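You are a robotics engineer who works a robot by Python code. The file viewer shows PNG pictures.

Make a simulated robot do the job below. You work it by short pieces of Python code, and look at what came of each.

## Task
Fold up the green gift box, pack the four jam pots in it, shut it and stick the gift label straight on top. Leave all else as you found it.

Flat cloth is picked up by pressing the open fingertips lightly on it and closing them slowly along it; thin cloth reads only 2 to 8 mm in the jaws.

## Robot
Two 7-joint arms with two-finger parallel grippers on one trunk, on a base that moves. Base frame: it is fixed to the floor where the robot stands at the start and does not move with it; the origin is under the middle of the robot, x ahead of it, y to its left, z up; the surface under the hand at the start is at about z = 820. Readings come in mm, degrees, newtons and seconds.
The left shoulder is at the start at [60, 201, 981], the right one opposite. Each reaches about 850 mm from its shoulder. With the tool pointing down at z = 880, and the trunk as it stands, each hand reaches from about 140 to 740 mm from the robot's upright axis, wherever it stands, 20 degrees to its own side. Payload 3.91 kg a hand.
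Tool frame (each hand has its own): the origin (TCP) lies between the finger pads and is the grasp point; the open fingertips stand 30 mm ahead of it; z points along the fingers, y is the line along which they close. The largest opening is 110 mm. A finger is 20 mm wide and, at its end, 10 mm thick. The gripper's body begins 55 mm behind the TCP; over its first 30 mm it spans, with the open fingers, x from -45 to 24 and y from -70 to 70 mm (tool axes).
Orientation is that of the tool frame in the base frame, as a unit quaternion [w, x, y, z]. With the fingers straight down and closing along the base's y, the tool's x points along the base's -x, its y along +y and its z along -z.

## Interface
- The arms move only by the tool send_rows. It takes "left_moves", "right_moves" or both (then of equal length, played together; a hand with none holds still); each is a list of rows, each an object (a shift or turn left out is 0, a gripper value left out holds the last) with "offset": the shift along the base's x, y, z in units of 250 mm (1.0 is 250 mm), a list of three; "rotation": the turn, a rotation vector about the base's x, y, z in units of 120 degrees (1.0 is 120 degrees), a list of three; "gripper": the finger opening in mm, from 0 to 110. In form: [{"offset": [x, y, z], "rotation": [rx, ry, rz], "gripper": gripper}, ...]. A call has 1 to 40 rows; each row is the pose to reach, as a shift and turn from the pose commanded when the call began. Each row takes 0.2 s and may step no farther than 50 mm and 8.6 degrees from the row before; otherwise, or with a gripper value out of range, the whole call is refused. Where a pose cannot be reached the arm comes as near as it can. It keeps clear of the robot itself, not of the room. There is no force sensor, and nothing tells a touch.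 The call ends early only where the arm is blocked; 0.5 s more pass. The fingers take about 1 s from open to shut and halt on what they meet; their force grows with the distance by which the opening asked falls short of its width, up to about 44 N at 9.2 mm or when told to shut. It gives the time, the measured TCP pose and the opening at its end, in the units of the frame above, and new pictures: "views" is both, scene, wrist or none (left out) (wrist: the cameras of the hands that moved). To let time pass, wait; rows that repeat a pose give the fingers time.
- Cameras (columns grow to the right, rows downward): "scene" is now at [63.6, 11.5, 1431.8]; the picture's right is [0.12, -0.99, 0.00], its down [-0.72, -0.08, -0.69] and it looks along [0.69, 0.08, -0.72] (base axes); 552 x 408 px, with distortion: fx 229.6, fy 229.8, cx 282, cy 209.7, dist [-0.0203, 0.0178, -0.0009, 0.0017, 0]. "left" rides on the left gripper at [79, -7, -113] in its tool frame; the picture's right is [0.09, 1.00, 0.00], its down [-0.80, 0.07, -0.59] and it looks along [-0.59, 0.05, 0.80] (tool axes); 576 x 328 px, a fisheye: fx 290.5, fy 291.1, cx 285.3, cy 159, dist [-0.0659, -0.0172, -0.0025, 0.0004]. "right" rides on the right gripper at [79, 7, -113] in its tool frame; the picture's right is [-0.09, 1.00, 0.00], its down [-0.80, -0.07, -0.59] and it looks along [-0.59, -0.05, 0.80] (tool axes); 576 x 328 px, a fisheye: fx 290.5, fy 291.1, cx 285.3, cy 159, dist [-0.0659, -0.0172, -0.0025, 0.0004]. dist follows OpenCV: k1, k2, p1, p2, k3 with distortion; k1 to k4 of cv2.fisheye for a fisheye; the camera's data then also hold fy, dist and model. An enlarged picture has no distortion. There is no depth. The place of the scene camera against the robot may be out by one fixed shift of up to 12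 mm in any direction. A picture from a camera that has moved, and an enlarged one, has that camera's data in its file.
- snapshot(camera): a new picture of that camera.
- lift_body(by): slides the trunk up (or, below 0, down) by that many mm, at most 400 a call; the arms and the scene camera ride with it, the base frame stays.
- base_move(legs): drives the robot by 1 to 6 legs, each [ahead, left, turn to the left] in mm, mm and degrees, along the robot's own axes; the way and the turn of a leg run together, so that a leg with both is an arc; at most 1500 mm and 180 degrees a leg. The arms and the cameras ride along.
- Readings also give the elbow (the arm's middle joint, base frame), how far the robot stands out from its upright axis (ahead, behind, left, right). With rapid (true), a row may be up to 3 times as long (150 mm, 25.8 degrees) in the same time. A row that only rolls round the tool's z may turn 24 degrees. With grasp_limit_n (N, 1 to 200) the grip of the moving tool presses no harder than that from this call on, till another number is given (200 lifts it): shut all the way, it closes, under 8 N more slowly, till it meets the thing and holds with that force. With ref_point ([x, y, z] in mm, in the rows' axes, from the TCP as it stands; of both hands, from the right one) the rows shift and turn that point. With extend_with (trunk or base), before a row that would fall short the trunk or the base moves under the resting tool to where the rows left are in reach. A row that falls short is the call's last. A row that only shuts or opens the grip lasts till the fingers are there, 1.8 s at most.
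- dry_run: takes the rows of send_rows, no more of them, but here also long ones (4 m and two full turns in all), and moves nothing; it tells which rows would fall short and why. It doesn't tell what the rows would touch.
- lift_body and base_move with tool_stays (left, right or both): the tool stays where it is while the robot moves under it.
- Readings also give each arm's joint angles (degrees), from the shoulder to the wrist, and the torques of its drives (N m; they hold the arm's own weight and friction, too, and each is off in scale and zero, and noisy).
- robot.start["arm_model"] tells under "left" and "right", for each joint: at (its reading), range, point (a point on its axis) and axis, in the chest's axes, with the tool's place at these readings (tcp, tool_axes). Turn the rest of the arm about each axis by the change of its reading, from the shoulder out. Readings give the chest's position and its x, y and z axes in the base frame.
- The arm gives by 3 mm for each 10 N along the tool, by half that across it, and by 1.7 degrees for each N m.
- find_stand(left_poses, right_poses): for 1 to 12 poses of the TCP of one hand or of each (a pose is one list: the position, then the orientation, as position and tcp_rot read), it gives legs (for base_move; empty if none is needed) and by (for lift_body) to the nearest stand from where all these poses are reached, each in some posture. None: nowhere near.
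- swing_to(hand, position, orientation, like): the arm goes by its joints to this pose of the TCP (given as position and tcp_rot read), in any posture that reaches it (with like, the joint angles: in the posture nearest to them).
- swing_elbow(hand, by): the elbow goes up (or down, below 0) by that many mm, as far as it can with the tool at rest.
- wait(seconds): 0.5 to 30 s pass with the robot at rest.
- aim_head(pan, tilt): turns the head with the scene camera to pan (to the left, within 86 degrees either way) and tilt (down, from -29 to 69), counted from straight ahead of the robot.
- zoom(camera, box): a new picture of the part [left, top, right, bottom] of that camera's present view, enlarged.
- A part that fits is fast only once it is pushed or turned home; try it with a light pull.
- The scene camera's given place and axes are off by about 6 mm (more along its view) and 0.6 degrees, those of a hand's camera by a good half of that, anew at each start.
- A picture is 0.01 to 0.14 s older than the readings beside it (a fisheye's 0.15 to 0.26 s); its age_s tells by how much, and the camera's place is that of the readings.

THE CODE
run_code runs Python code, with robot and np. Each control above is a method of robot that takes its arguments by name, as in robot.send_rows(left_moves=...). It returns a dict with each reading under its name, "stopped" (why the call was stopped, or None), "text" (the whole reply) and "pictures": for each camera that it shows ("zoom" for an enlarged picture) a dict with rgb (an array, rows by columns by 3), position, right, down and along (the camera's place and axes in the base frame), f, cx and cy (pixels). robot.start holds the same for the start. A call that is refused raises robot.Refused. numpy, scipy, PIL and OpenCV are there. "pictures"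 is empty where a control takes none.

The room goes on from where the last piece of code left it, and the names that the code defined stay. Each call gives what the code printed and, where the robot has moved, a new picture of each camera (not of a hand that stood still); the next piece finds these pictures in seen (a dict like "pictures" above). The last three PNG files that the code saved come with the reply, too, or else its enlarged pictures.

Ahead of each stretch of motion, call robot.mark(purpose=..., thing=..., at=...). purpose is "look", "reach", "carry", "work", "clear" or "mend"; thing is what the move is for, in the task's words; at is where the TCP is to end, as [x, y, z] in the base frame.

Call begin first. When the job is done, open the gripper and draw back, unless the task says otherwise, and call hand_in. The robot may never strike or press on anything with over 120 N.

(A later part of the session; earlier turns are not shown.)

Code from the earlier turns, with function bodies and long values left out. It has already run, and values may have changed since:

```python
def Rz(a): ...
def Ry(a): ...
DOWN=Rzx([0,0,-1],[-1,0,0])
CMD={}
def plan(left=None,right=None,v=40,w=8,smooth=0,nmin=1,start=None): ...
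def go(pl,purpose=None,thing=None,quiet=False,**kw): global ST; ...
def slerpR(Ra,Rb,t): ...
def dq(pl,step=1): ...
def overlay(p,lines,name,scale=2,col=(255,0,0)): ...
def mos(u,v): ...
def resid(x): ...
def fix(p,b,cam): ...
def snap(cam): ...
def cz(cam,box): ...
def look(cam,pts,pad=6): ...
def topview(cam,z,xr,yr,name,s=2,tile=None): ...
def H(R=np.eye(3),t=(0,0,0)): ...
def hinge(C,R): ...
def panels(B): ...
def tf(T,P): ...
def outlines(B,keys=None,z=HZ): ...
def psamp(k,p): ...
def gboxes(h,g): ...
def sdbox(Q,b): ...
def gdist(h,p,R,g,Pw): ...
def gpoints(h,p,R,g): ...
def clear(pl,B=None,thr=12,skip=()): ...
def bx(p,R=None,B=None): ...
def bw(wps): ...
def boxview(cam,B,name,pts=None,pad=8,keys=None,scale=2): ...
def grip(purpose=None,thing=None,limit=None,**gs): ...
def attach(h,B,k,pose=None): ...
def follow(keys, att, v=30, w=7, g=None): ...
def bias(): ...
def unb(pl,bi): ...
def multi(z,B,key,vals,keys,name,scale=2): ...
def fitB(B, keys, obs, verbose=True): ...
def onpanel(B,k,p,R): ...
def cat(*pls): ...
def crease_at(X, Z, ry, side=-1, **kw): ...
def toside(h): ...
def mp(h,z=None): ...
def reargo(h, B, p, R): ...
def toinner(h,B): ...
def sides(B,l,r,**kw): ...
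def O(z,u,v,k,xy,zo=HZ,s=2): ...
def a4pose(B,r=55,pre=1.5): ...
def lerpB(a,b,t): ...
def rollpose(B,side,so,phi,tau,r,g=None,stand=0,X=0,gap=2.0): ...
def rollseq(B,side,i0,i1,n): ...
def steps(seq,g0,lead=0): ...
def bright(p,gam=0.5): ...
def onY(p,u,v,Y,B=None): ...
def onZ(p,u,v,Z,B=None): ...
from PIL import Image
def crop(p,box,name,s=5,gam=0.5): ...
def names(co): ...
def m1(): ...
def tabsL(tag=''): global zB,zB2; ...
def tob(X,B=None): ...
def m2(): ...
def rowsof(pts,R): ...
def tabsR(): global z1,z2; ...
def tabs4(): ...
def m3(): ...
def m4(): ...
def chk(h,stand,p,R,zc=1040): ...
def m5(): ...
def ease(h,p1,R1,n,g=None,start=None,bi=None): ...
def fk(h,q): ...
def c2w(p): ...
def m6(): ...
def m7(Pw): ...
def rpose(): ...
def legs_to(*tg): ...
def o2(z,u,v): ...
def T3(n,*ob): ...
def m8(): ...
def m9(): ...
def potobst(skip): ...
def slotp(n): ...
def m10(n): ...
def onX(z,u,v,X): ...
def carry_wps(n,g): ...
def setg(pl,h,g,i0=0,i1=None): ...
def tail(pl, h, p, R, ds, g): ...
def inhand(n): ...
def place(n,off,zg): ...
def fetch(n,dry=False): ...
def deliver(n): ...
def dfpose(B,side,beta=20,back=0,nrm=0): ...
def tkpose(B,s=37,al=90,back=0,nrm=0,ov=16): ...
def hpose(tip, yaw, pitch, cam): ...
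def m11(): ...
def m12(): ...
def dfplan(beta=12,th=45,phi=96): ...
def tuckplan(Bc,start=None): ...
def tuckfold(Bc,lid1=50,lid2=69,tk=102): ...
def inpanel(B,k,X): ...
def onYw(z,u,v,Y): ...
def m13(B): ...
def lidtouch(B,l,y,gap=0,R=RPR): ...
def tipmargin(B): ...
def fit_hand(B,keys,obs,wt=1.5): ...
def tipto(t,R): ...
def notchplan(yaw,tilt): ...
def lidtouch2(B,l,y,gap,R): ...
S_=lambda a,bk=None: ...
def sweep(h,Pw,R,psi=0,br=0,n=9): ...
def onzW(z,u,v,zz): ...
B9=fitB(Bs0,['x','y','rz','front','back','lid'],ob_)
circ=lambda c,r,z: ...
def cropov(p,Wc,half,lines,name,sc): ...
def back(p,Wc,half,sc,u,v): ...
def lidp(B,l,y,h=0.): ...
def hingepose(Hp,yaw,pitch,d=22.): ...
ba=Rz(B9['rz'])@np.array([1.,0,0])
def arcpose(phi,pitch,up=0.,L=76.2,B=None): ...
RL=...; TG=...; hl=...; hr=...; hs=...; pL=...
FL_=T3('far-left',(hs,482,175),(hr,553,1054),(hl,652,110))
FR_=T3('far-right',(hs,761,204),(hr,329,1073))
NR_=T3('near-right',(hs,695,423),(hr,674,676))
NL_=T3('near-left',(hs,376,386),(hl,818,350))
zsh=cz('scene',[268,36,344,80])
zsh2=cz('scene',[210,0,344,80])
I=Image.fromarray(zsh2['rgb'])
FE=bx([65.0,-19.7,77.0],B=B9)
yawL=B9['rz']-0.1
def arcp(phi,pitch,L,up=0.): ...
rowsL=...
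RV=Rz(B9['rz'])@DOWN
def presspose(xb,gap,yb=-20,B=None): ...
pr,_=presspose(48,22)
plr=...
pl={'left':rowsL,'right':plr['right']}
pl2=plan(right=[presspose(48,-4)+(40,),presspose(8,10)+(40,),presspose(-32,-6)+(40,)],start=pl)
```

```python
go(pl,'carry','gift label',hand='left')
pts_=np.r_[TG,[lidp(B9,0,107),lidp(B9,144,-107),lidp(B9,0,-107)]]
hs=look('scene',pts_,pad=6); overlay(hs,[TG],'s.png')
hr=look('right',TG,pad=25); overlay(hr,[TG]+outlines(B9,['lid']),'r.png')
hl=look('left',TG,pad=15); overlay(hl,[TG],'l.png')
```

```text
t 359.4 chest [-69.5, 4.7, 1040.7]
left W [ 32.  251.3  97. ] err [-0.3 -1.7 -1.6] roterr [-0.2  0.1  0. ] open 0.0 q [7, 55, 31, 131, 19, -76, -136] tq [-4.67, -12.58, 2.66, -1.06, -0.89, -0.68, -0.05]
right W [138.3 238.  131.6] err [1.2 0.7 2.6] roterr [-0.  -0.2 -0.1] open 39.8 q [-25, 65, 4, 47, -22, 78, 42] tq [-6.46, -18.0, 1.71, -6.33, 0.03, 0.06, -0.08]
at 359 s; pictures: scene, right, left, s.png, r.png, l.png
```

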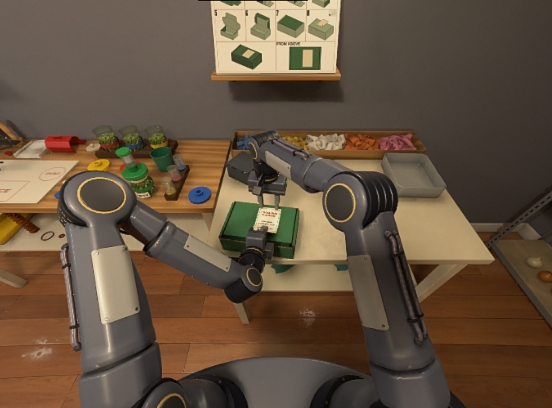

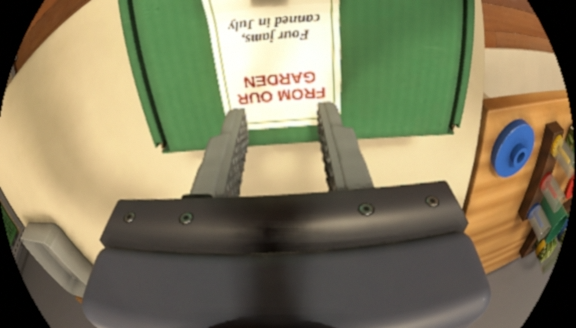

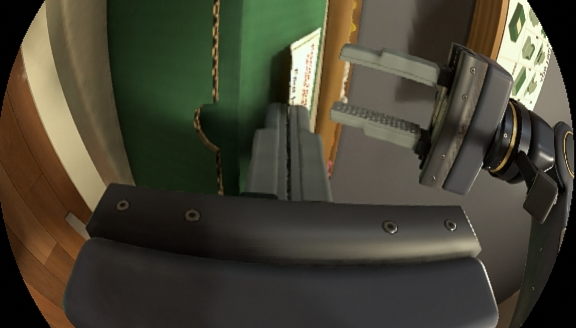

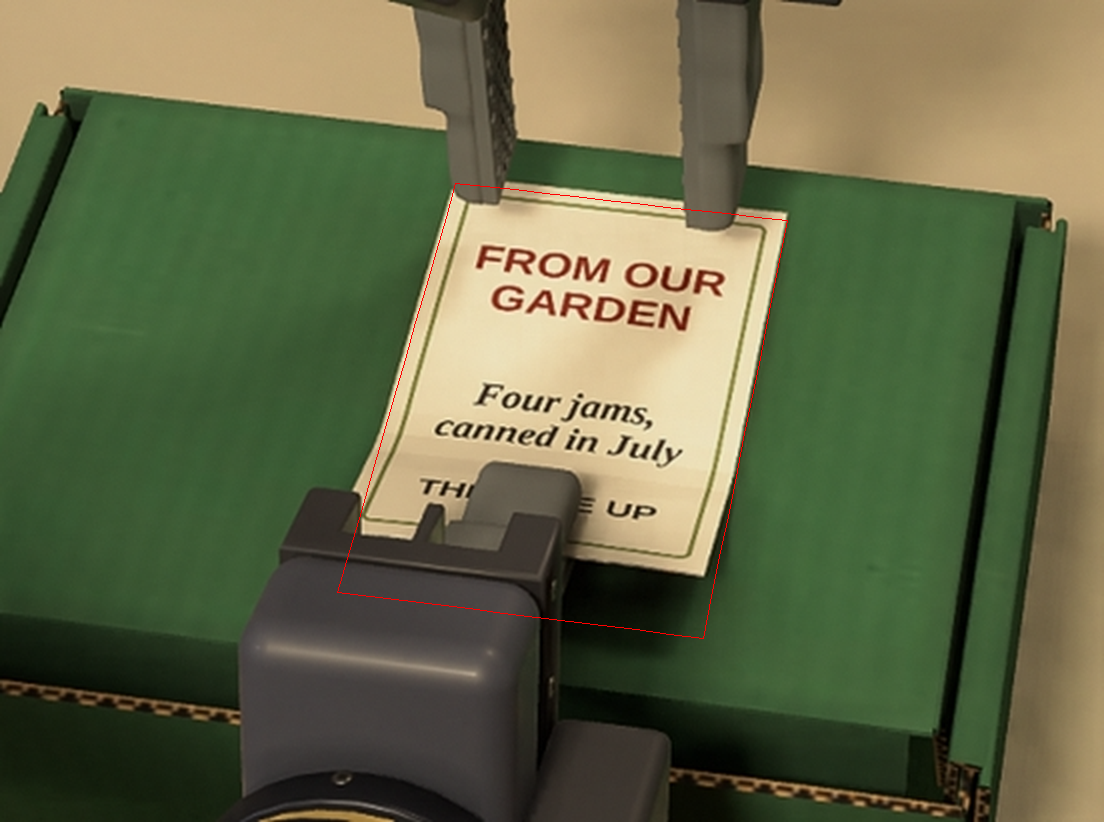

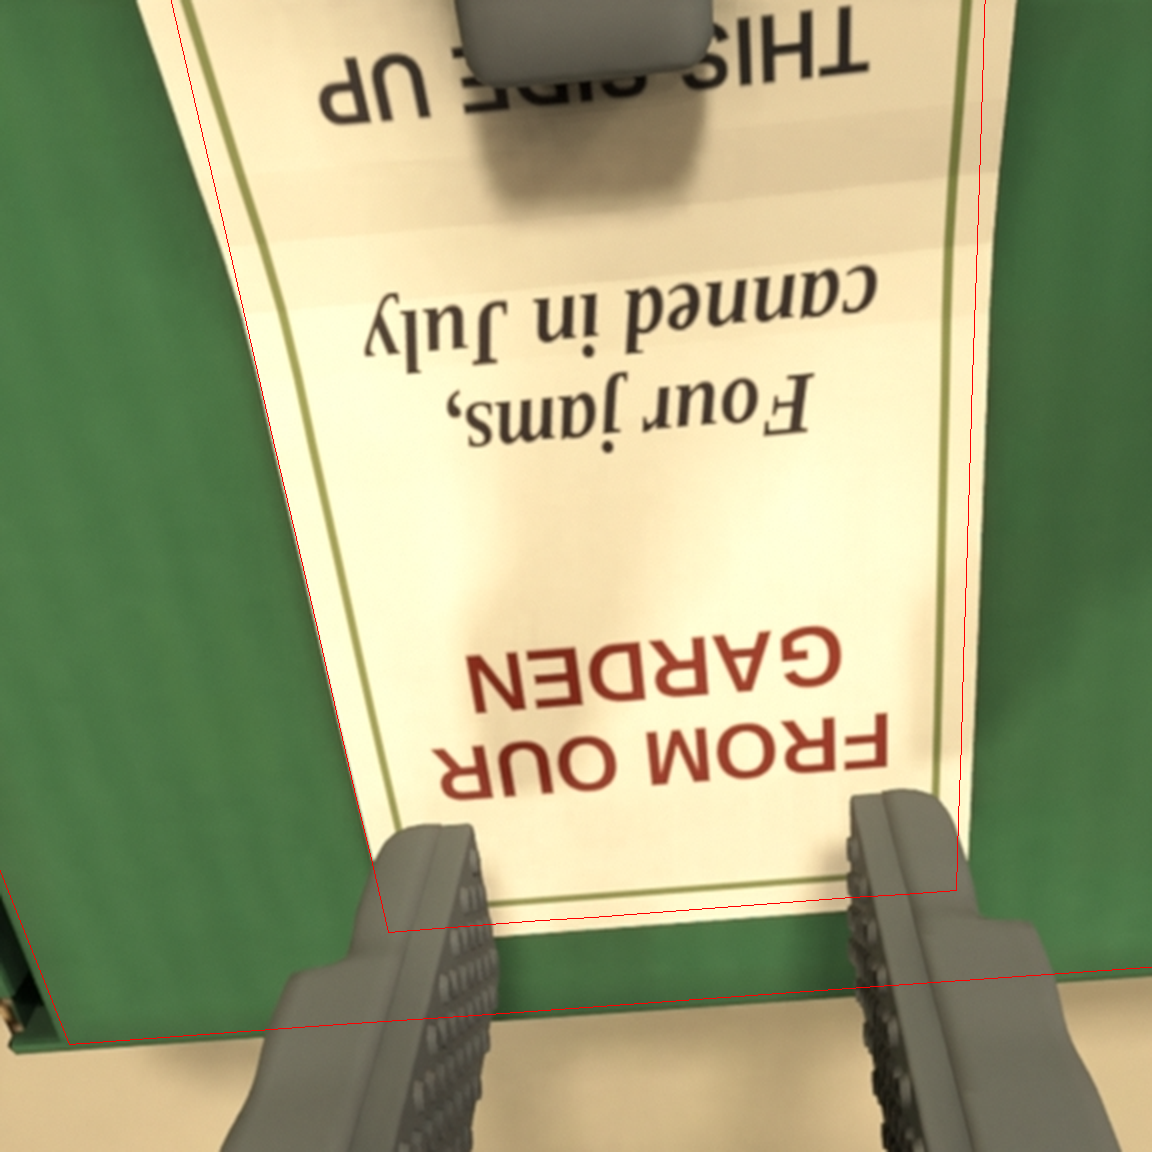

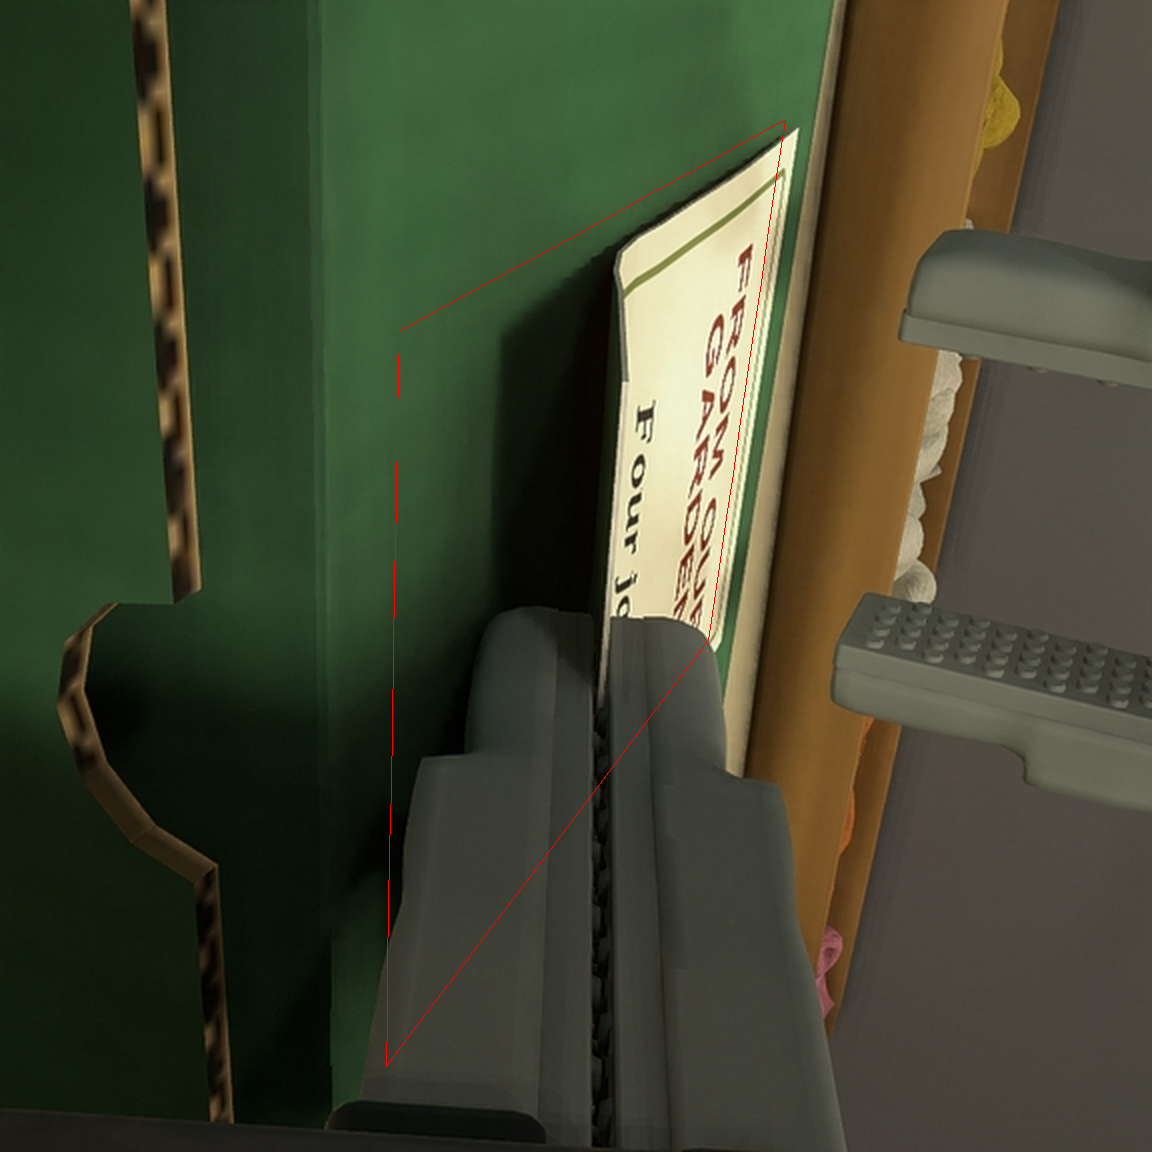

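```python
p1=presspose(47,0)[0]-[1.0,0.5,0]
pl={'right':[(p1+[0,0,dz],RV,40.) for dz in (10,2,-2.5,-5.5)]}
go(pl,'work','gift label',hand='right')
hr=look('right',TG,pad=25); overlay(hr,[TG]+outlines(B9,['lid']),'r.png')
hl=look('left',TG,pad=15); overlay(hl,[TG],'l.png')
```

```text
t 360.5 chest [-70.4, 3.4, 1039.8]
left W [ 32.  251.4  96.5] err [-0.3 -1.6 -2.1] roterr [-0.   0.2 -0. ] open 0.0 q [7, 55, 31, 130, 19, -76, -136] tq [-4.92, -13.04, 3.04, -1.38, -0.99, -0.9, -0.11]
right W [134.2 239.5 109.4] err [-0.9  2.5  7.9] roterr [-0.  -0.3 -0.1] open 39.8 q [-24, 66, 3, 49, -22, 75, 42] tq [-4.02, -12.26, 0.82, -3.29, -0.13, -0.35, -0.1]
at 361 s; pictures: scene, right, r.png, l.png
```

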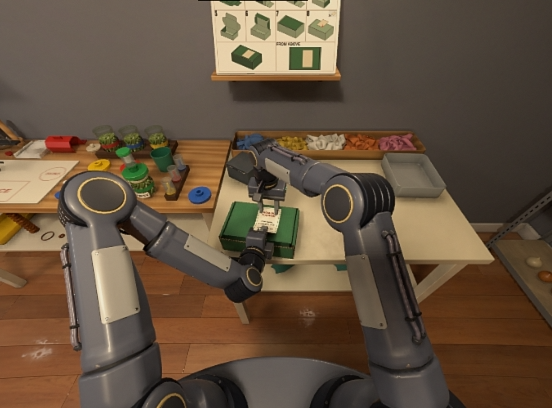

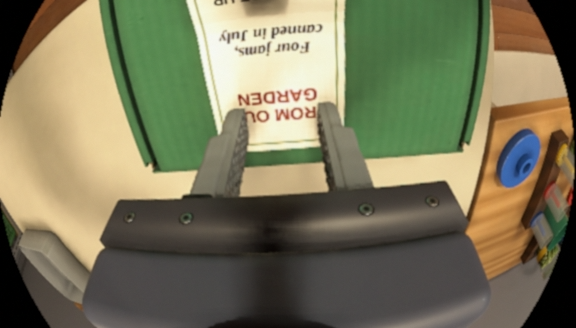

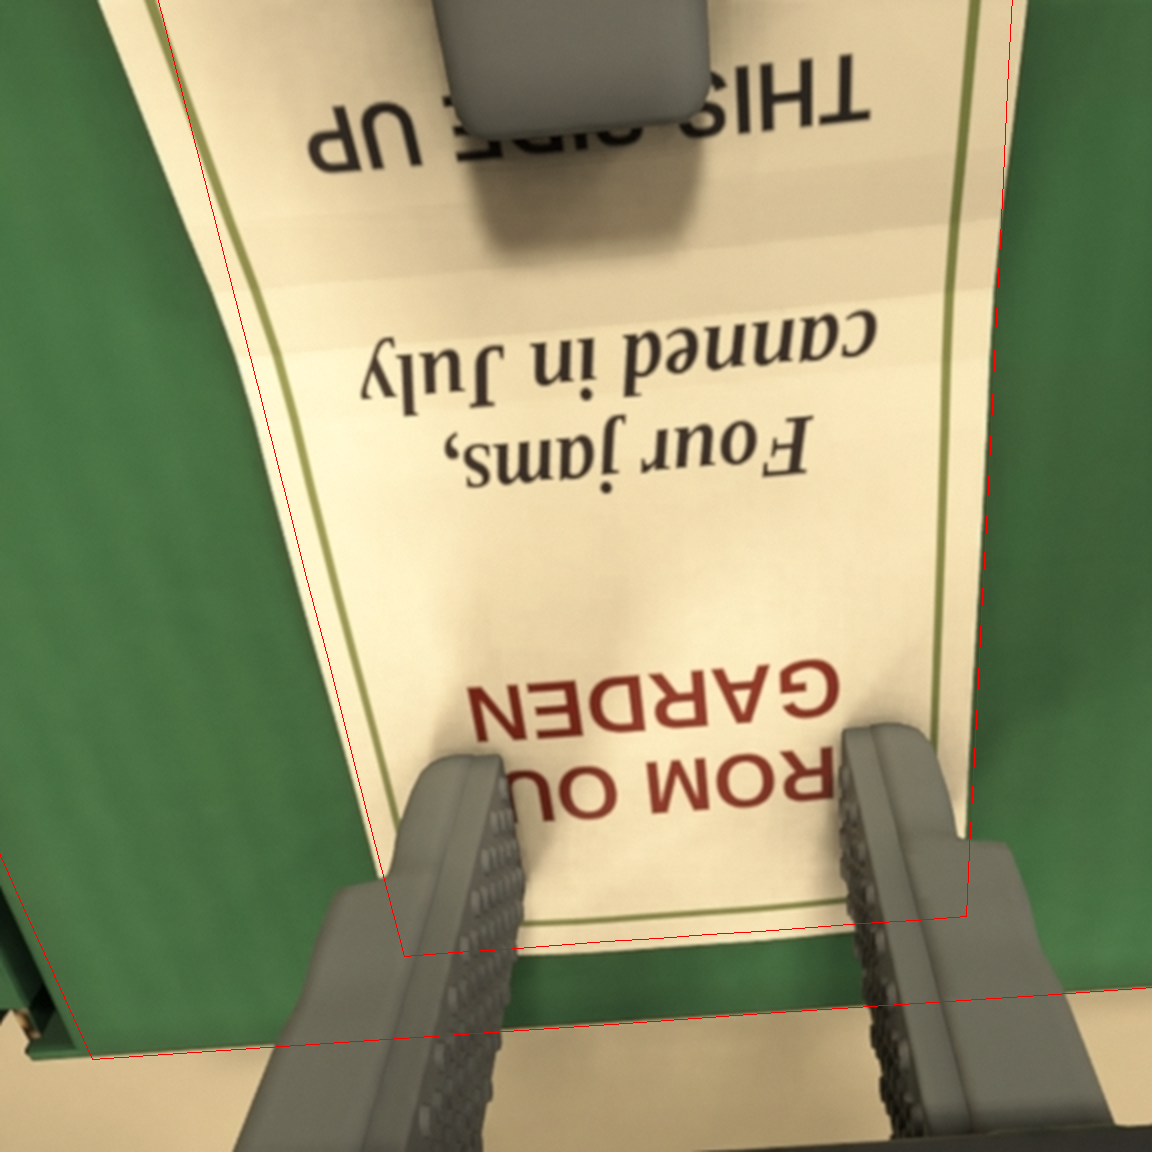

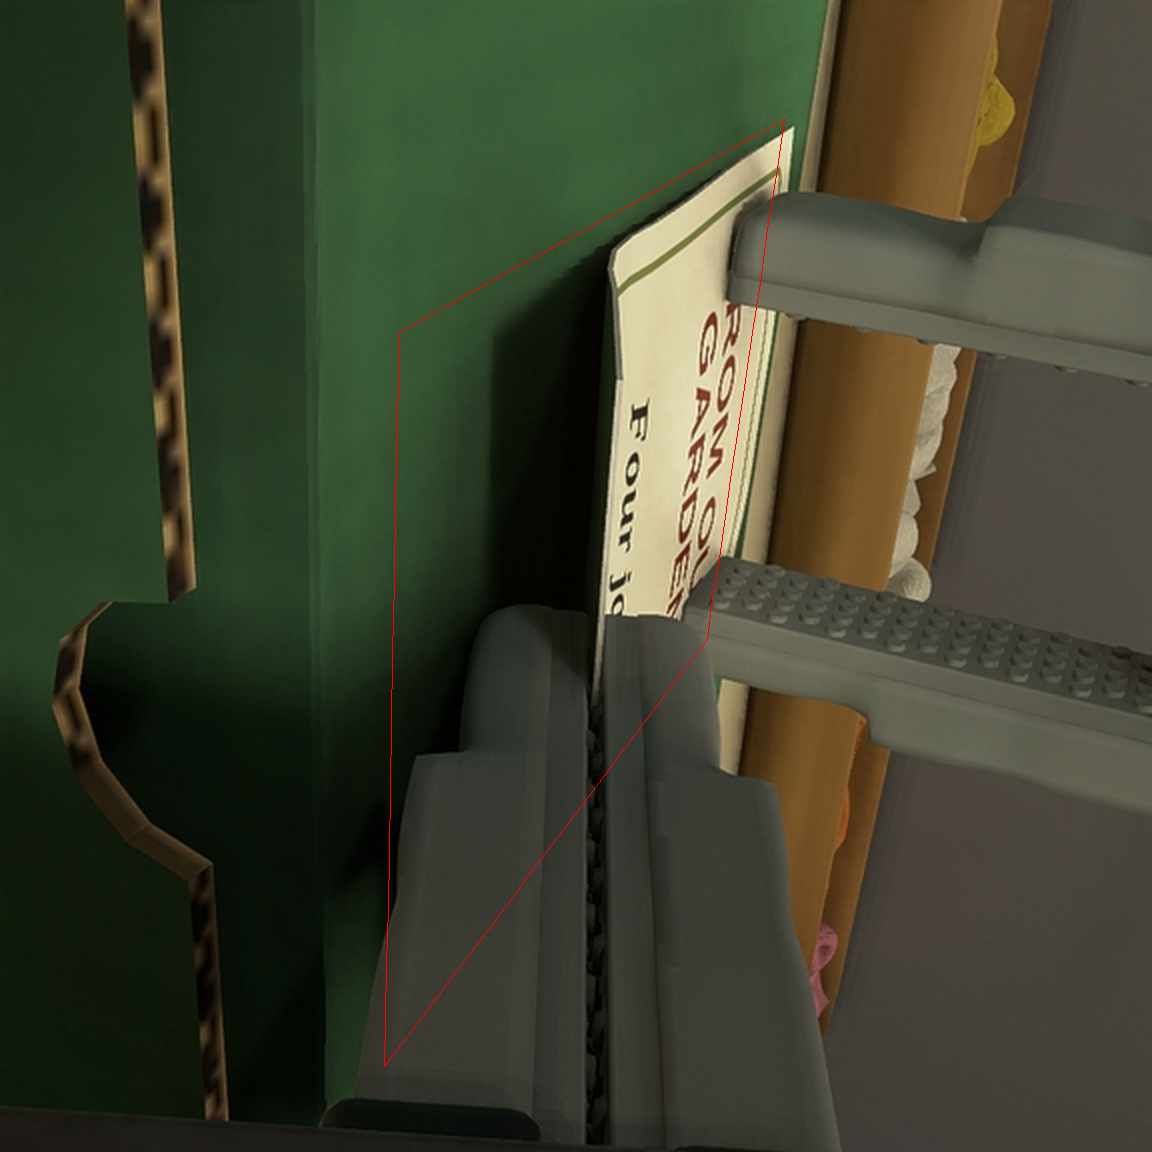

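```python
pL,RL=CMD['left']; zt=RL[:,2]; yt=RL[:,1]
def ltip(xb,yb,z,B=None): return tipto(bx([xb,yb,z],B=B or B9),RL)
a_=pL+3*yt
pl0={'left':[(a_,RL,6.),(a_,RL,6.),(a_-4*zt,RL,6.)]}
pl=plan(left=[(a_-26*zt,RL,6),(ltip(-88,-12,97),RL,3),(ltip(-103,-4,75),RL,0),(ltip(-98,0,50),RL,0)],v=20,smooth=5,start=pl0)
clear(pl,B9,thr=15); r_=dq(pl); print(r_)
if r_=='OK':
    go(pl,'clear','gift label',hand='left')
    hs=look('scene',pts_,pad=10); overlay(hs,[TG],'s.png')
    hr=look('right',TG,pad=25); overlay(hr,[TG]+outlines(B9,['lid']),'r.png')
```

```text
clear(9 rows): left-f--front 10.9@5; left-f--lid 3.1@0; left-f--tuck 9.4@0; left-f+-front 13.6@8
OK
t 362.9 chest [-71.1, 5.1, 1043.3]
left W [-33.2 280.7  61.2] err [-0.8 -1.6  0.9] roterr [-0.2 -0.1 -0.3] open 0.0 q [9, 63, 24, 141, 9, -92, -130] tq [-5.0, -12.07, 2.61, 1.05, -0.9, -0.54, -0.05]
right W [136.1 238.4 106.2] err [1.  1.4 4.7] roterr [-0.  -0.2 -0.1] open 39.8 q [-24, 66, 3, 49, -22, 75, 42] tq [-4.24, -13.46, 1.04, -3.45, -0.08, -0.23, -0.06]
at 363 s; pictures: scene, left, s.png, r.png
```

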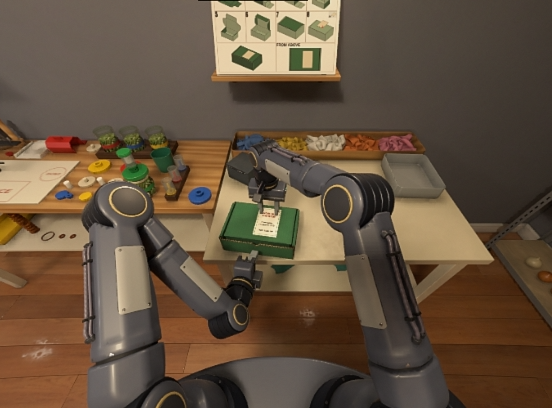

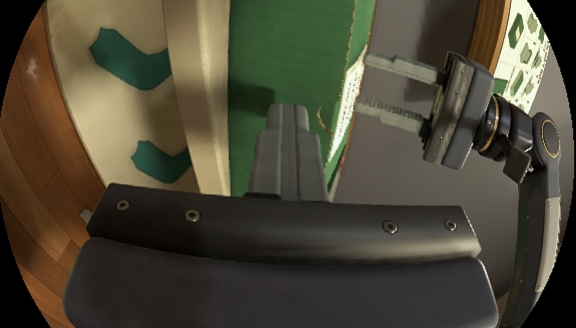

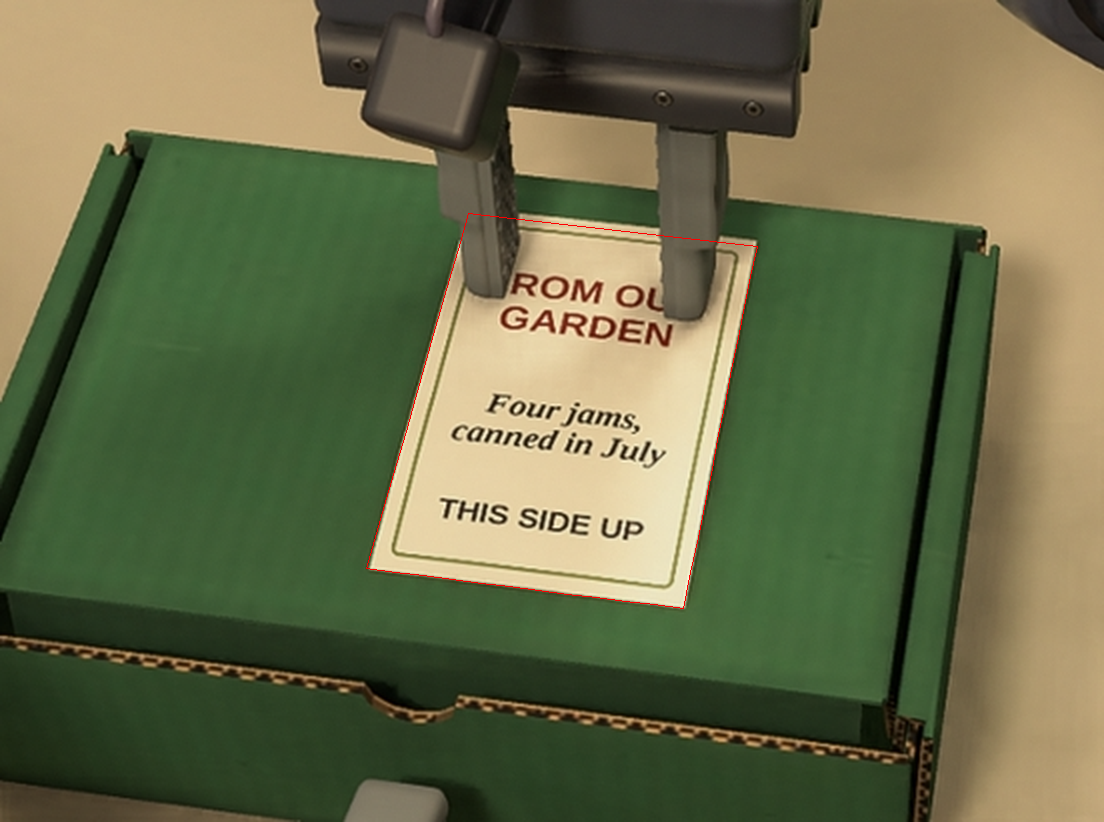

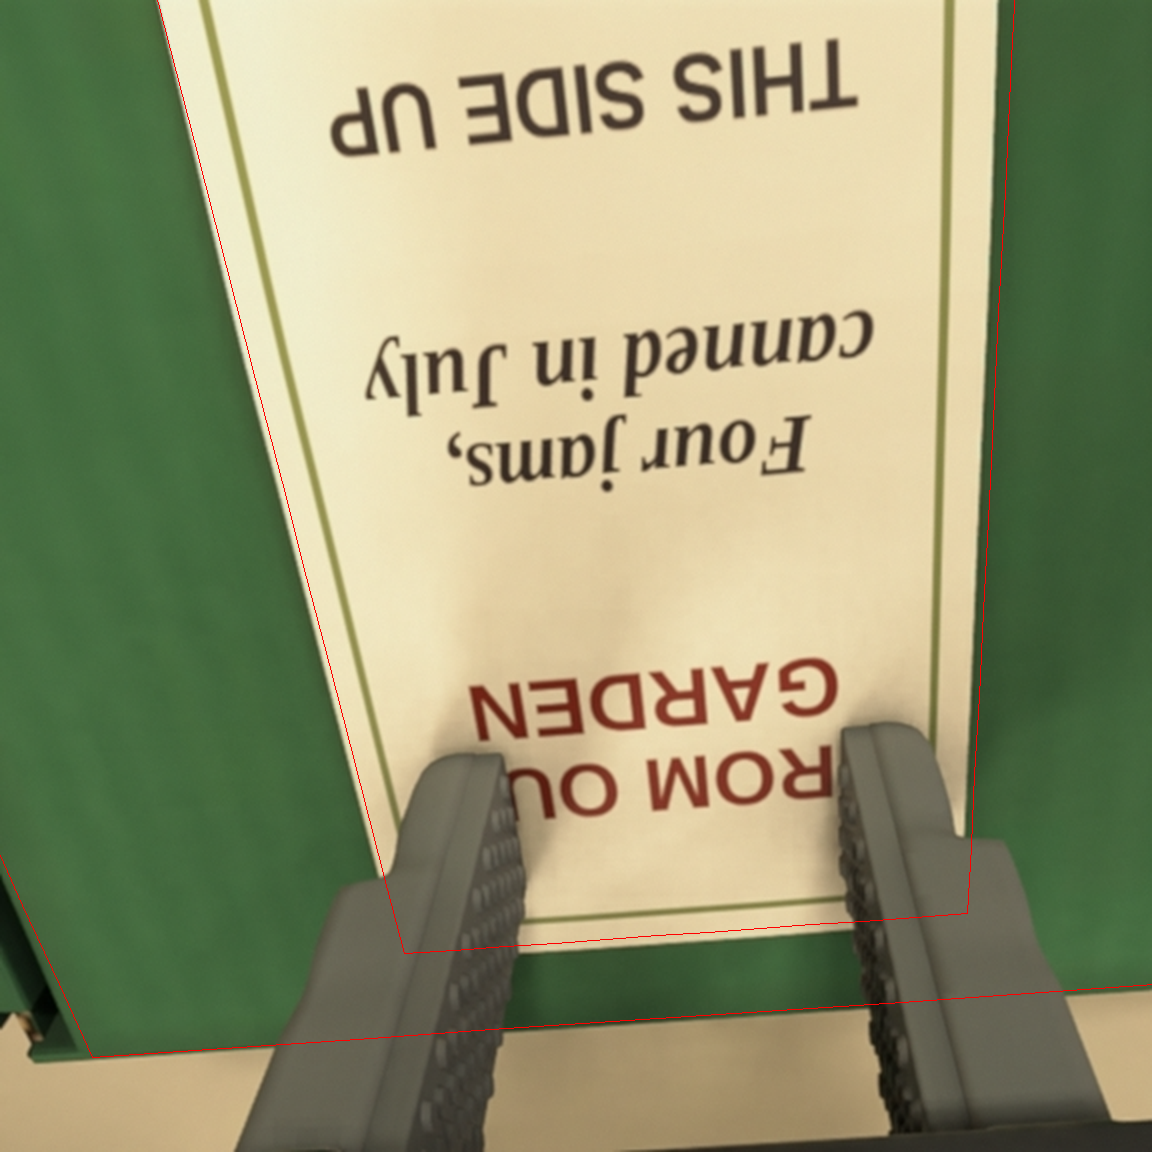

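```python
def rtip(xb,yb,z,B=None): return tipto(bx([xb,yb,z],B=B or B9),RV)
pl=plan(right=[(rtip(48,-20,92),RV,40),(rtip(75,-10,98),RV,40),(rtip(102,0,94),RV,40),(rtip(102,0,61),RV,40)],v=22,smooth=5)
n_=len(pl['right']); l0=CMD['left'][0]
pl['left']=[(l0,RL,0.)]*(n_-1)+[(ltip(xb,0,50),RL,0.) for xb in (-90,-82,-74,-67,-61.5,-57.5)]
pl['right']=pl['right']+[pl['right'][-1]]*5
clear({'right':pl['right']},B9,thr=15); r_=dq(pl); print(r_,n_)
if r_=='OK':
    go(pl,'work','green gift box',hand='left')
    hs=boxview('scene',B9,'s0.png',pad=10); overlay(hs,[TG],'s.png')
    hl=snap('left'); overlay(hl,[],'l.png')
```

```text
clear(10 rows): right-f+-lid 10.1@9; right-f--lid 10.1@9; right-f+-back 10.1@9; right-f--back 10.1@9
OK 5
t 365.3 chest [-70.2, 3.6, 1042.5]
left W [  4.9 276.6  60.2] err [-2.8  0.1 -0.1] roterr [-0.3 -0.1 -0.3] open 0.0 q [9, 61, 24, 135, 9, -84, -131] tq [-5.13, -11.39, 2.14, -2.07, -0.55, -0.39, 0.0]
right W [195.6 248.9  90.8] err [ 2.2 -0.5 -0.2] roterr [-0.1 -0.5 -0.1] open 39.9 q [-23, 85, 3, 13, -21, 90, 34] tq [-7.46, -20.24, 0.99, -5.25, 0.33, 0.69, -0.12]
at 365 s; pictures: scene, right, left, s0.png, s.png, l.png
```

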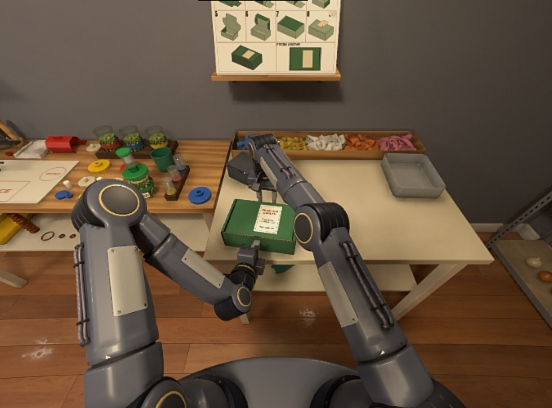

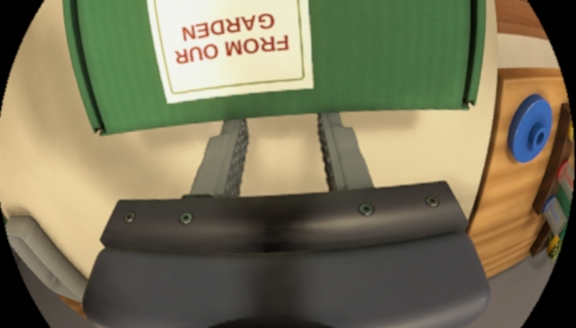

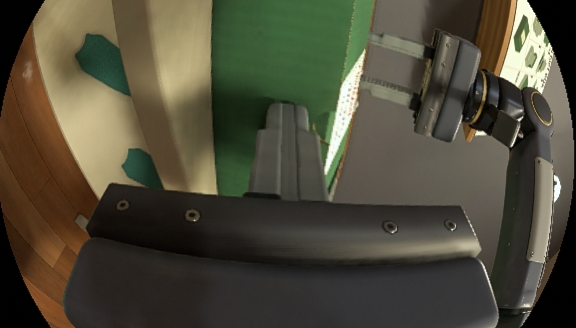

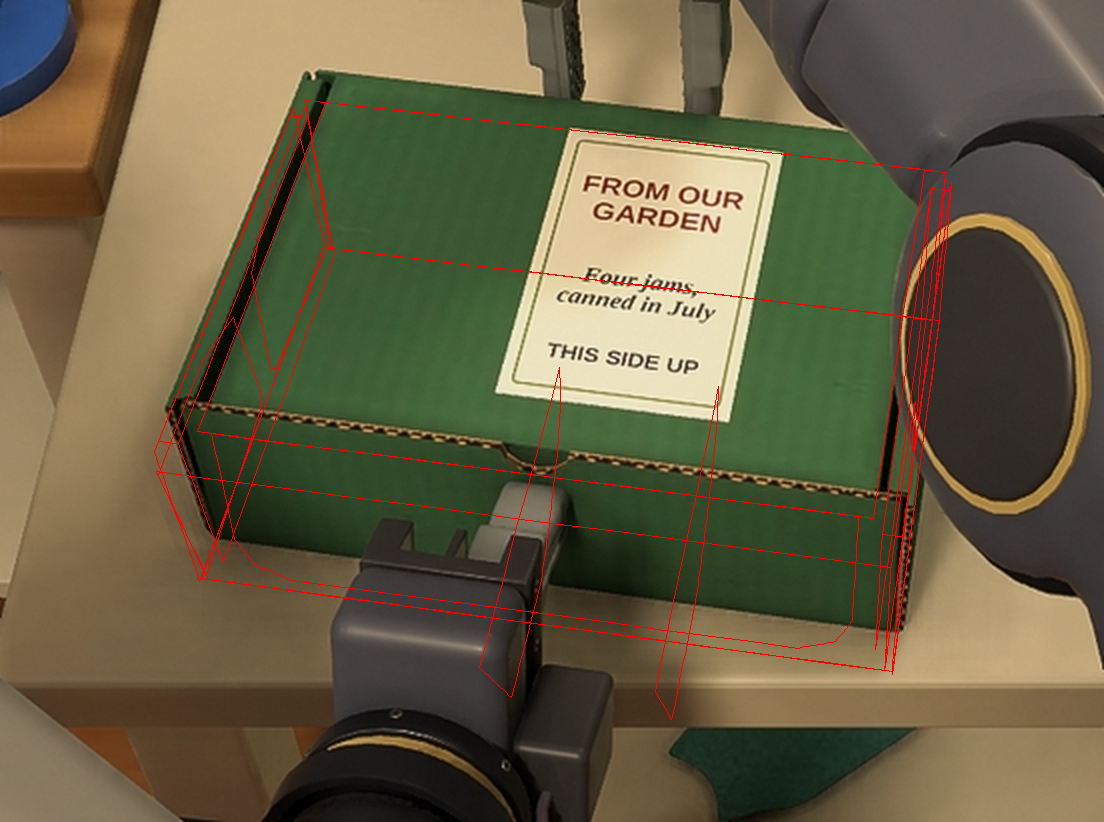

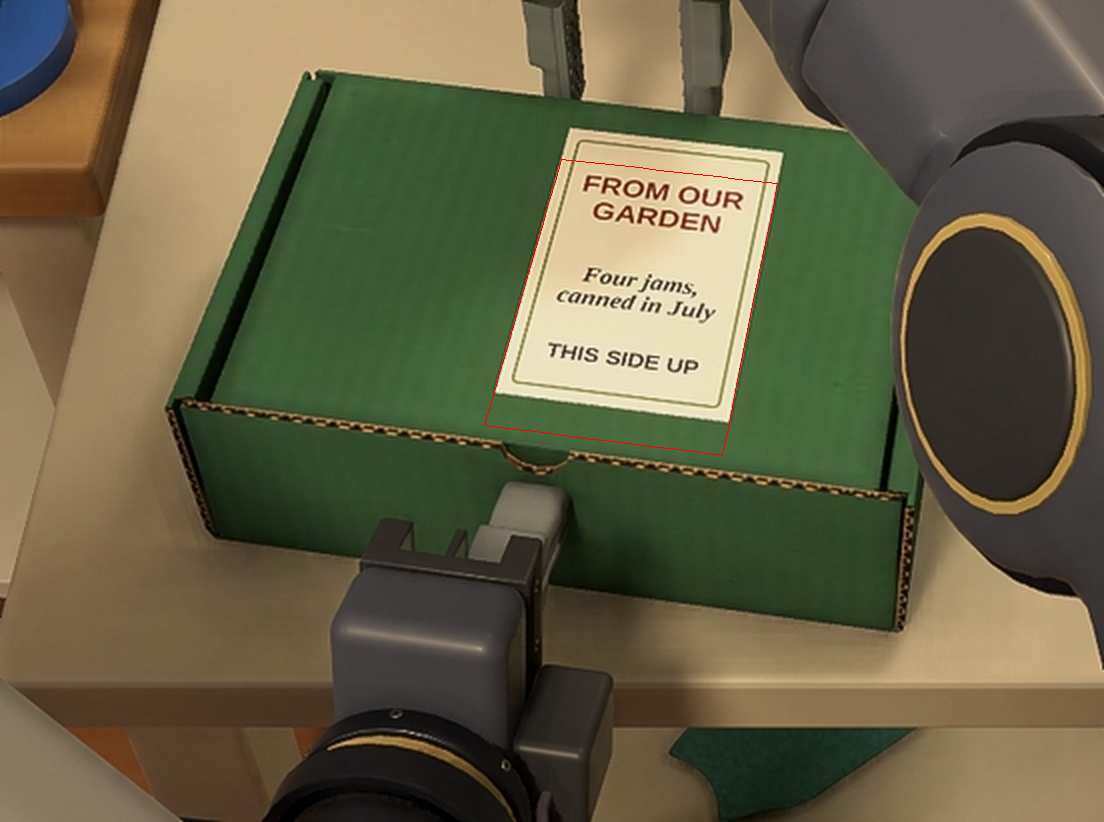

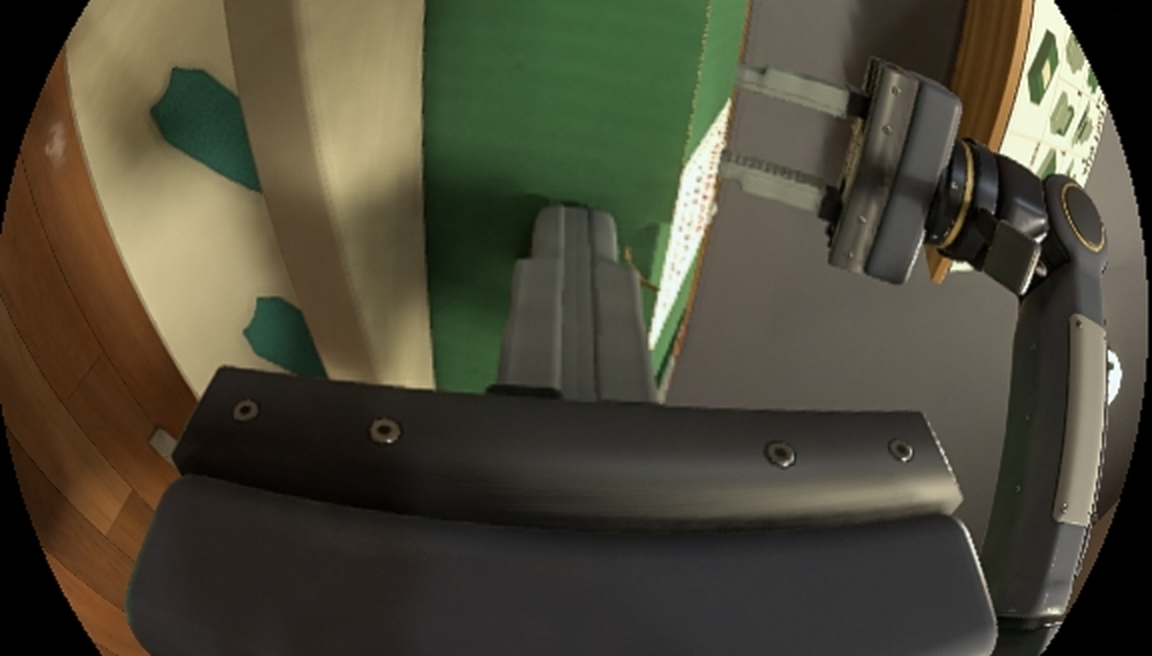

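```python
pfin,Rfin=hpose((-15,430,150),-35,20,+1)
pl0={'left':[(ltip(xb,0,z_),RL,0.) for xb,z_ in ((-62,50),(-69,50),(-78,51))],'right':[(rtip(xb,0,z_),RV,40.) for xb,z_ in ((103,61),(107,62),(112,68))]}
pl=plan(left=[(ltip(-100,15,62),RL,20),(pfin,Rfin,70)],right=[(rtip(111,0,97),RV,40),(rtip(60,-12,104),RV,40),(rtip(24,-20,97),RV,40)],v=32,smooth=7,start=pl0)
B10=dict(B9,x=bx([20,0,0],B=B9)[0],y=bx([20,0,0],B=B9)[1],front=90,back=90,lid=90.5,tuck=90)
clear({h:s_[2:] for h,s_ in pl.items()},B10,thr=20); r_=dq(pl); print(r_)
if r_=='OK':
    go(pl,'clear','green gift box',hand='left')
    hs=boxview('scene',B10,'s0.png',pad=10); overlay(hs,[],'s.png')
    hl=look('left',np.concatenate(outlines(B10,['lid','front'])),pad=10); overlay(hl,[],'l.png')
```

```text
clear(8 rows): right-f+-back 6.9@0; right-f--back 6.9@0; right-f+-lid 6.9@0; right-f--lid 6.9@0; left-f+-front 19.5@0
10 rows: right r3..4 joint 4 at its end (1 is at the shoulder); short by 7.0 mm and 0.0 degrees
at 365 s; pictures: scene
```

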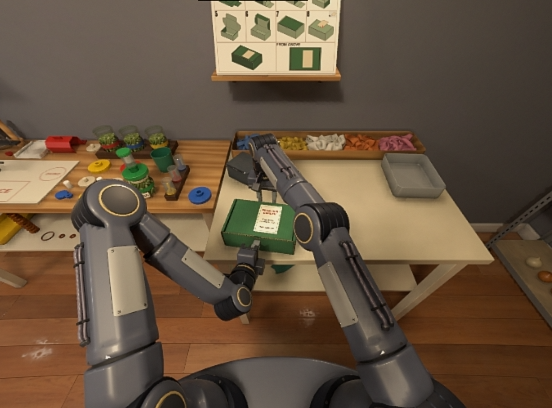

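```python
def rtilt(xb,yb,z,a):
    R_=Rz(B9['rz'])@Ry(-a)@DOWN; return (tipto(bx([xb,yb,z],B=B9),R_),R_,40.)
pl0={'left':[(ltip(xb,0,z_),RL,0.) for xb,z_ in ((-62,50),(-69,50),(-78,51))],'right':[rtilt(103,0,61,1),rtilt(108,0,62,3.5),rtilt(113,0,68,6)]}
pl=plan(left=[(ltip(-100,15,62),RL,20),(pfin,Rfin,70)],right=[rtilt(112,0,97,7),rtilt(60,-12,104,2),rtilt(24,-20,97,0)],v=32,smooth=7,start=pl0)
clear({h:s_[2:] for h,s_ in pl.items()},B10,thr=20); r_=dq(pl); print(r_)
if r_=='OK':
    go(pl,'clear','green gift box',hand='left')
    hs=boxview('scene',B10,'s0.png',pad=10); overlay(hs,[],'s.png')
    hl=look('left',np.concatenate(outlines(B10,['lid','front'])),pad=10); overlay(hl,[],'l.png')
```

```text
clear(8 rows): right-f+-back 7.0@0; right-f--back 7.0@0; right-f+-lid 7.0@0; right-f--lid 7.0@0; left-f+-front 19.5@0
OK
t 368.3 chest [-69.7, 5.1, 1040.1]
left W [-38.3 445.2 160.8] err [-0.2 -0.9  0.5] roterr [-0.1 -0.  -0. ] open 69.9 q [55, 15, 23, 134, -86, -44, -72] tq [-2.57, -9.97, 1.89, -2.08, 0.39, -0.79, -0.06]
right W [113.4 241.8 128.5] err [0.  1.  1.5] roterr [-0.2 -0.3 -0.1] open 39.8 q [-27, 61, 2, 55, -21, 74, 44] tq [-5.96, -17.62, 2.05, -6.17, 0.01, -0.01, -0.07]
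at 368 s; pictures: scene, right, left, s0.png, s.png, l.png
```

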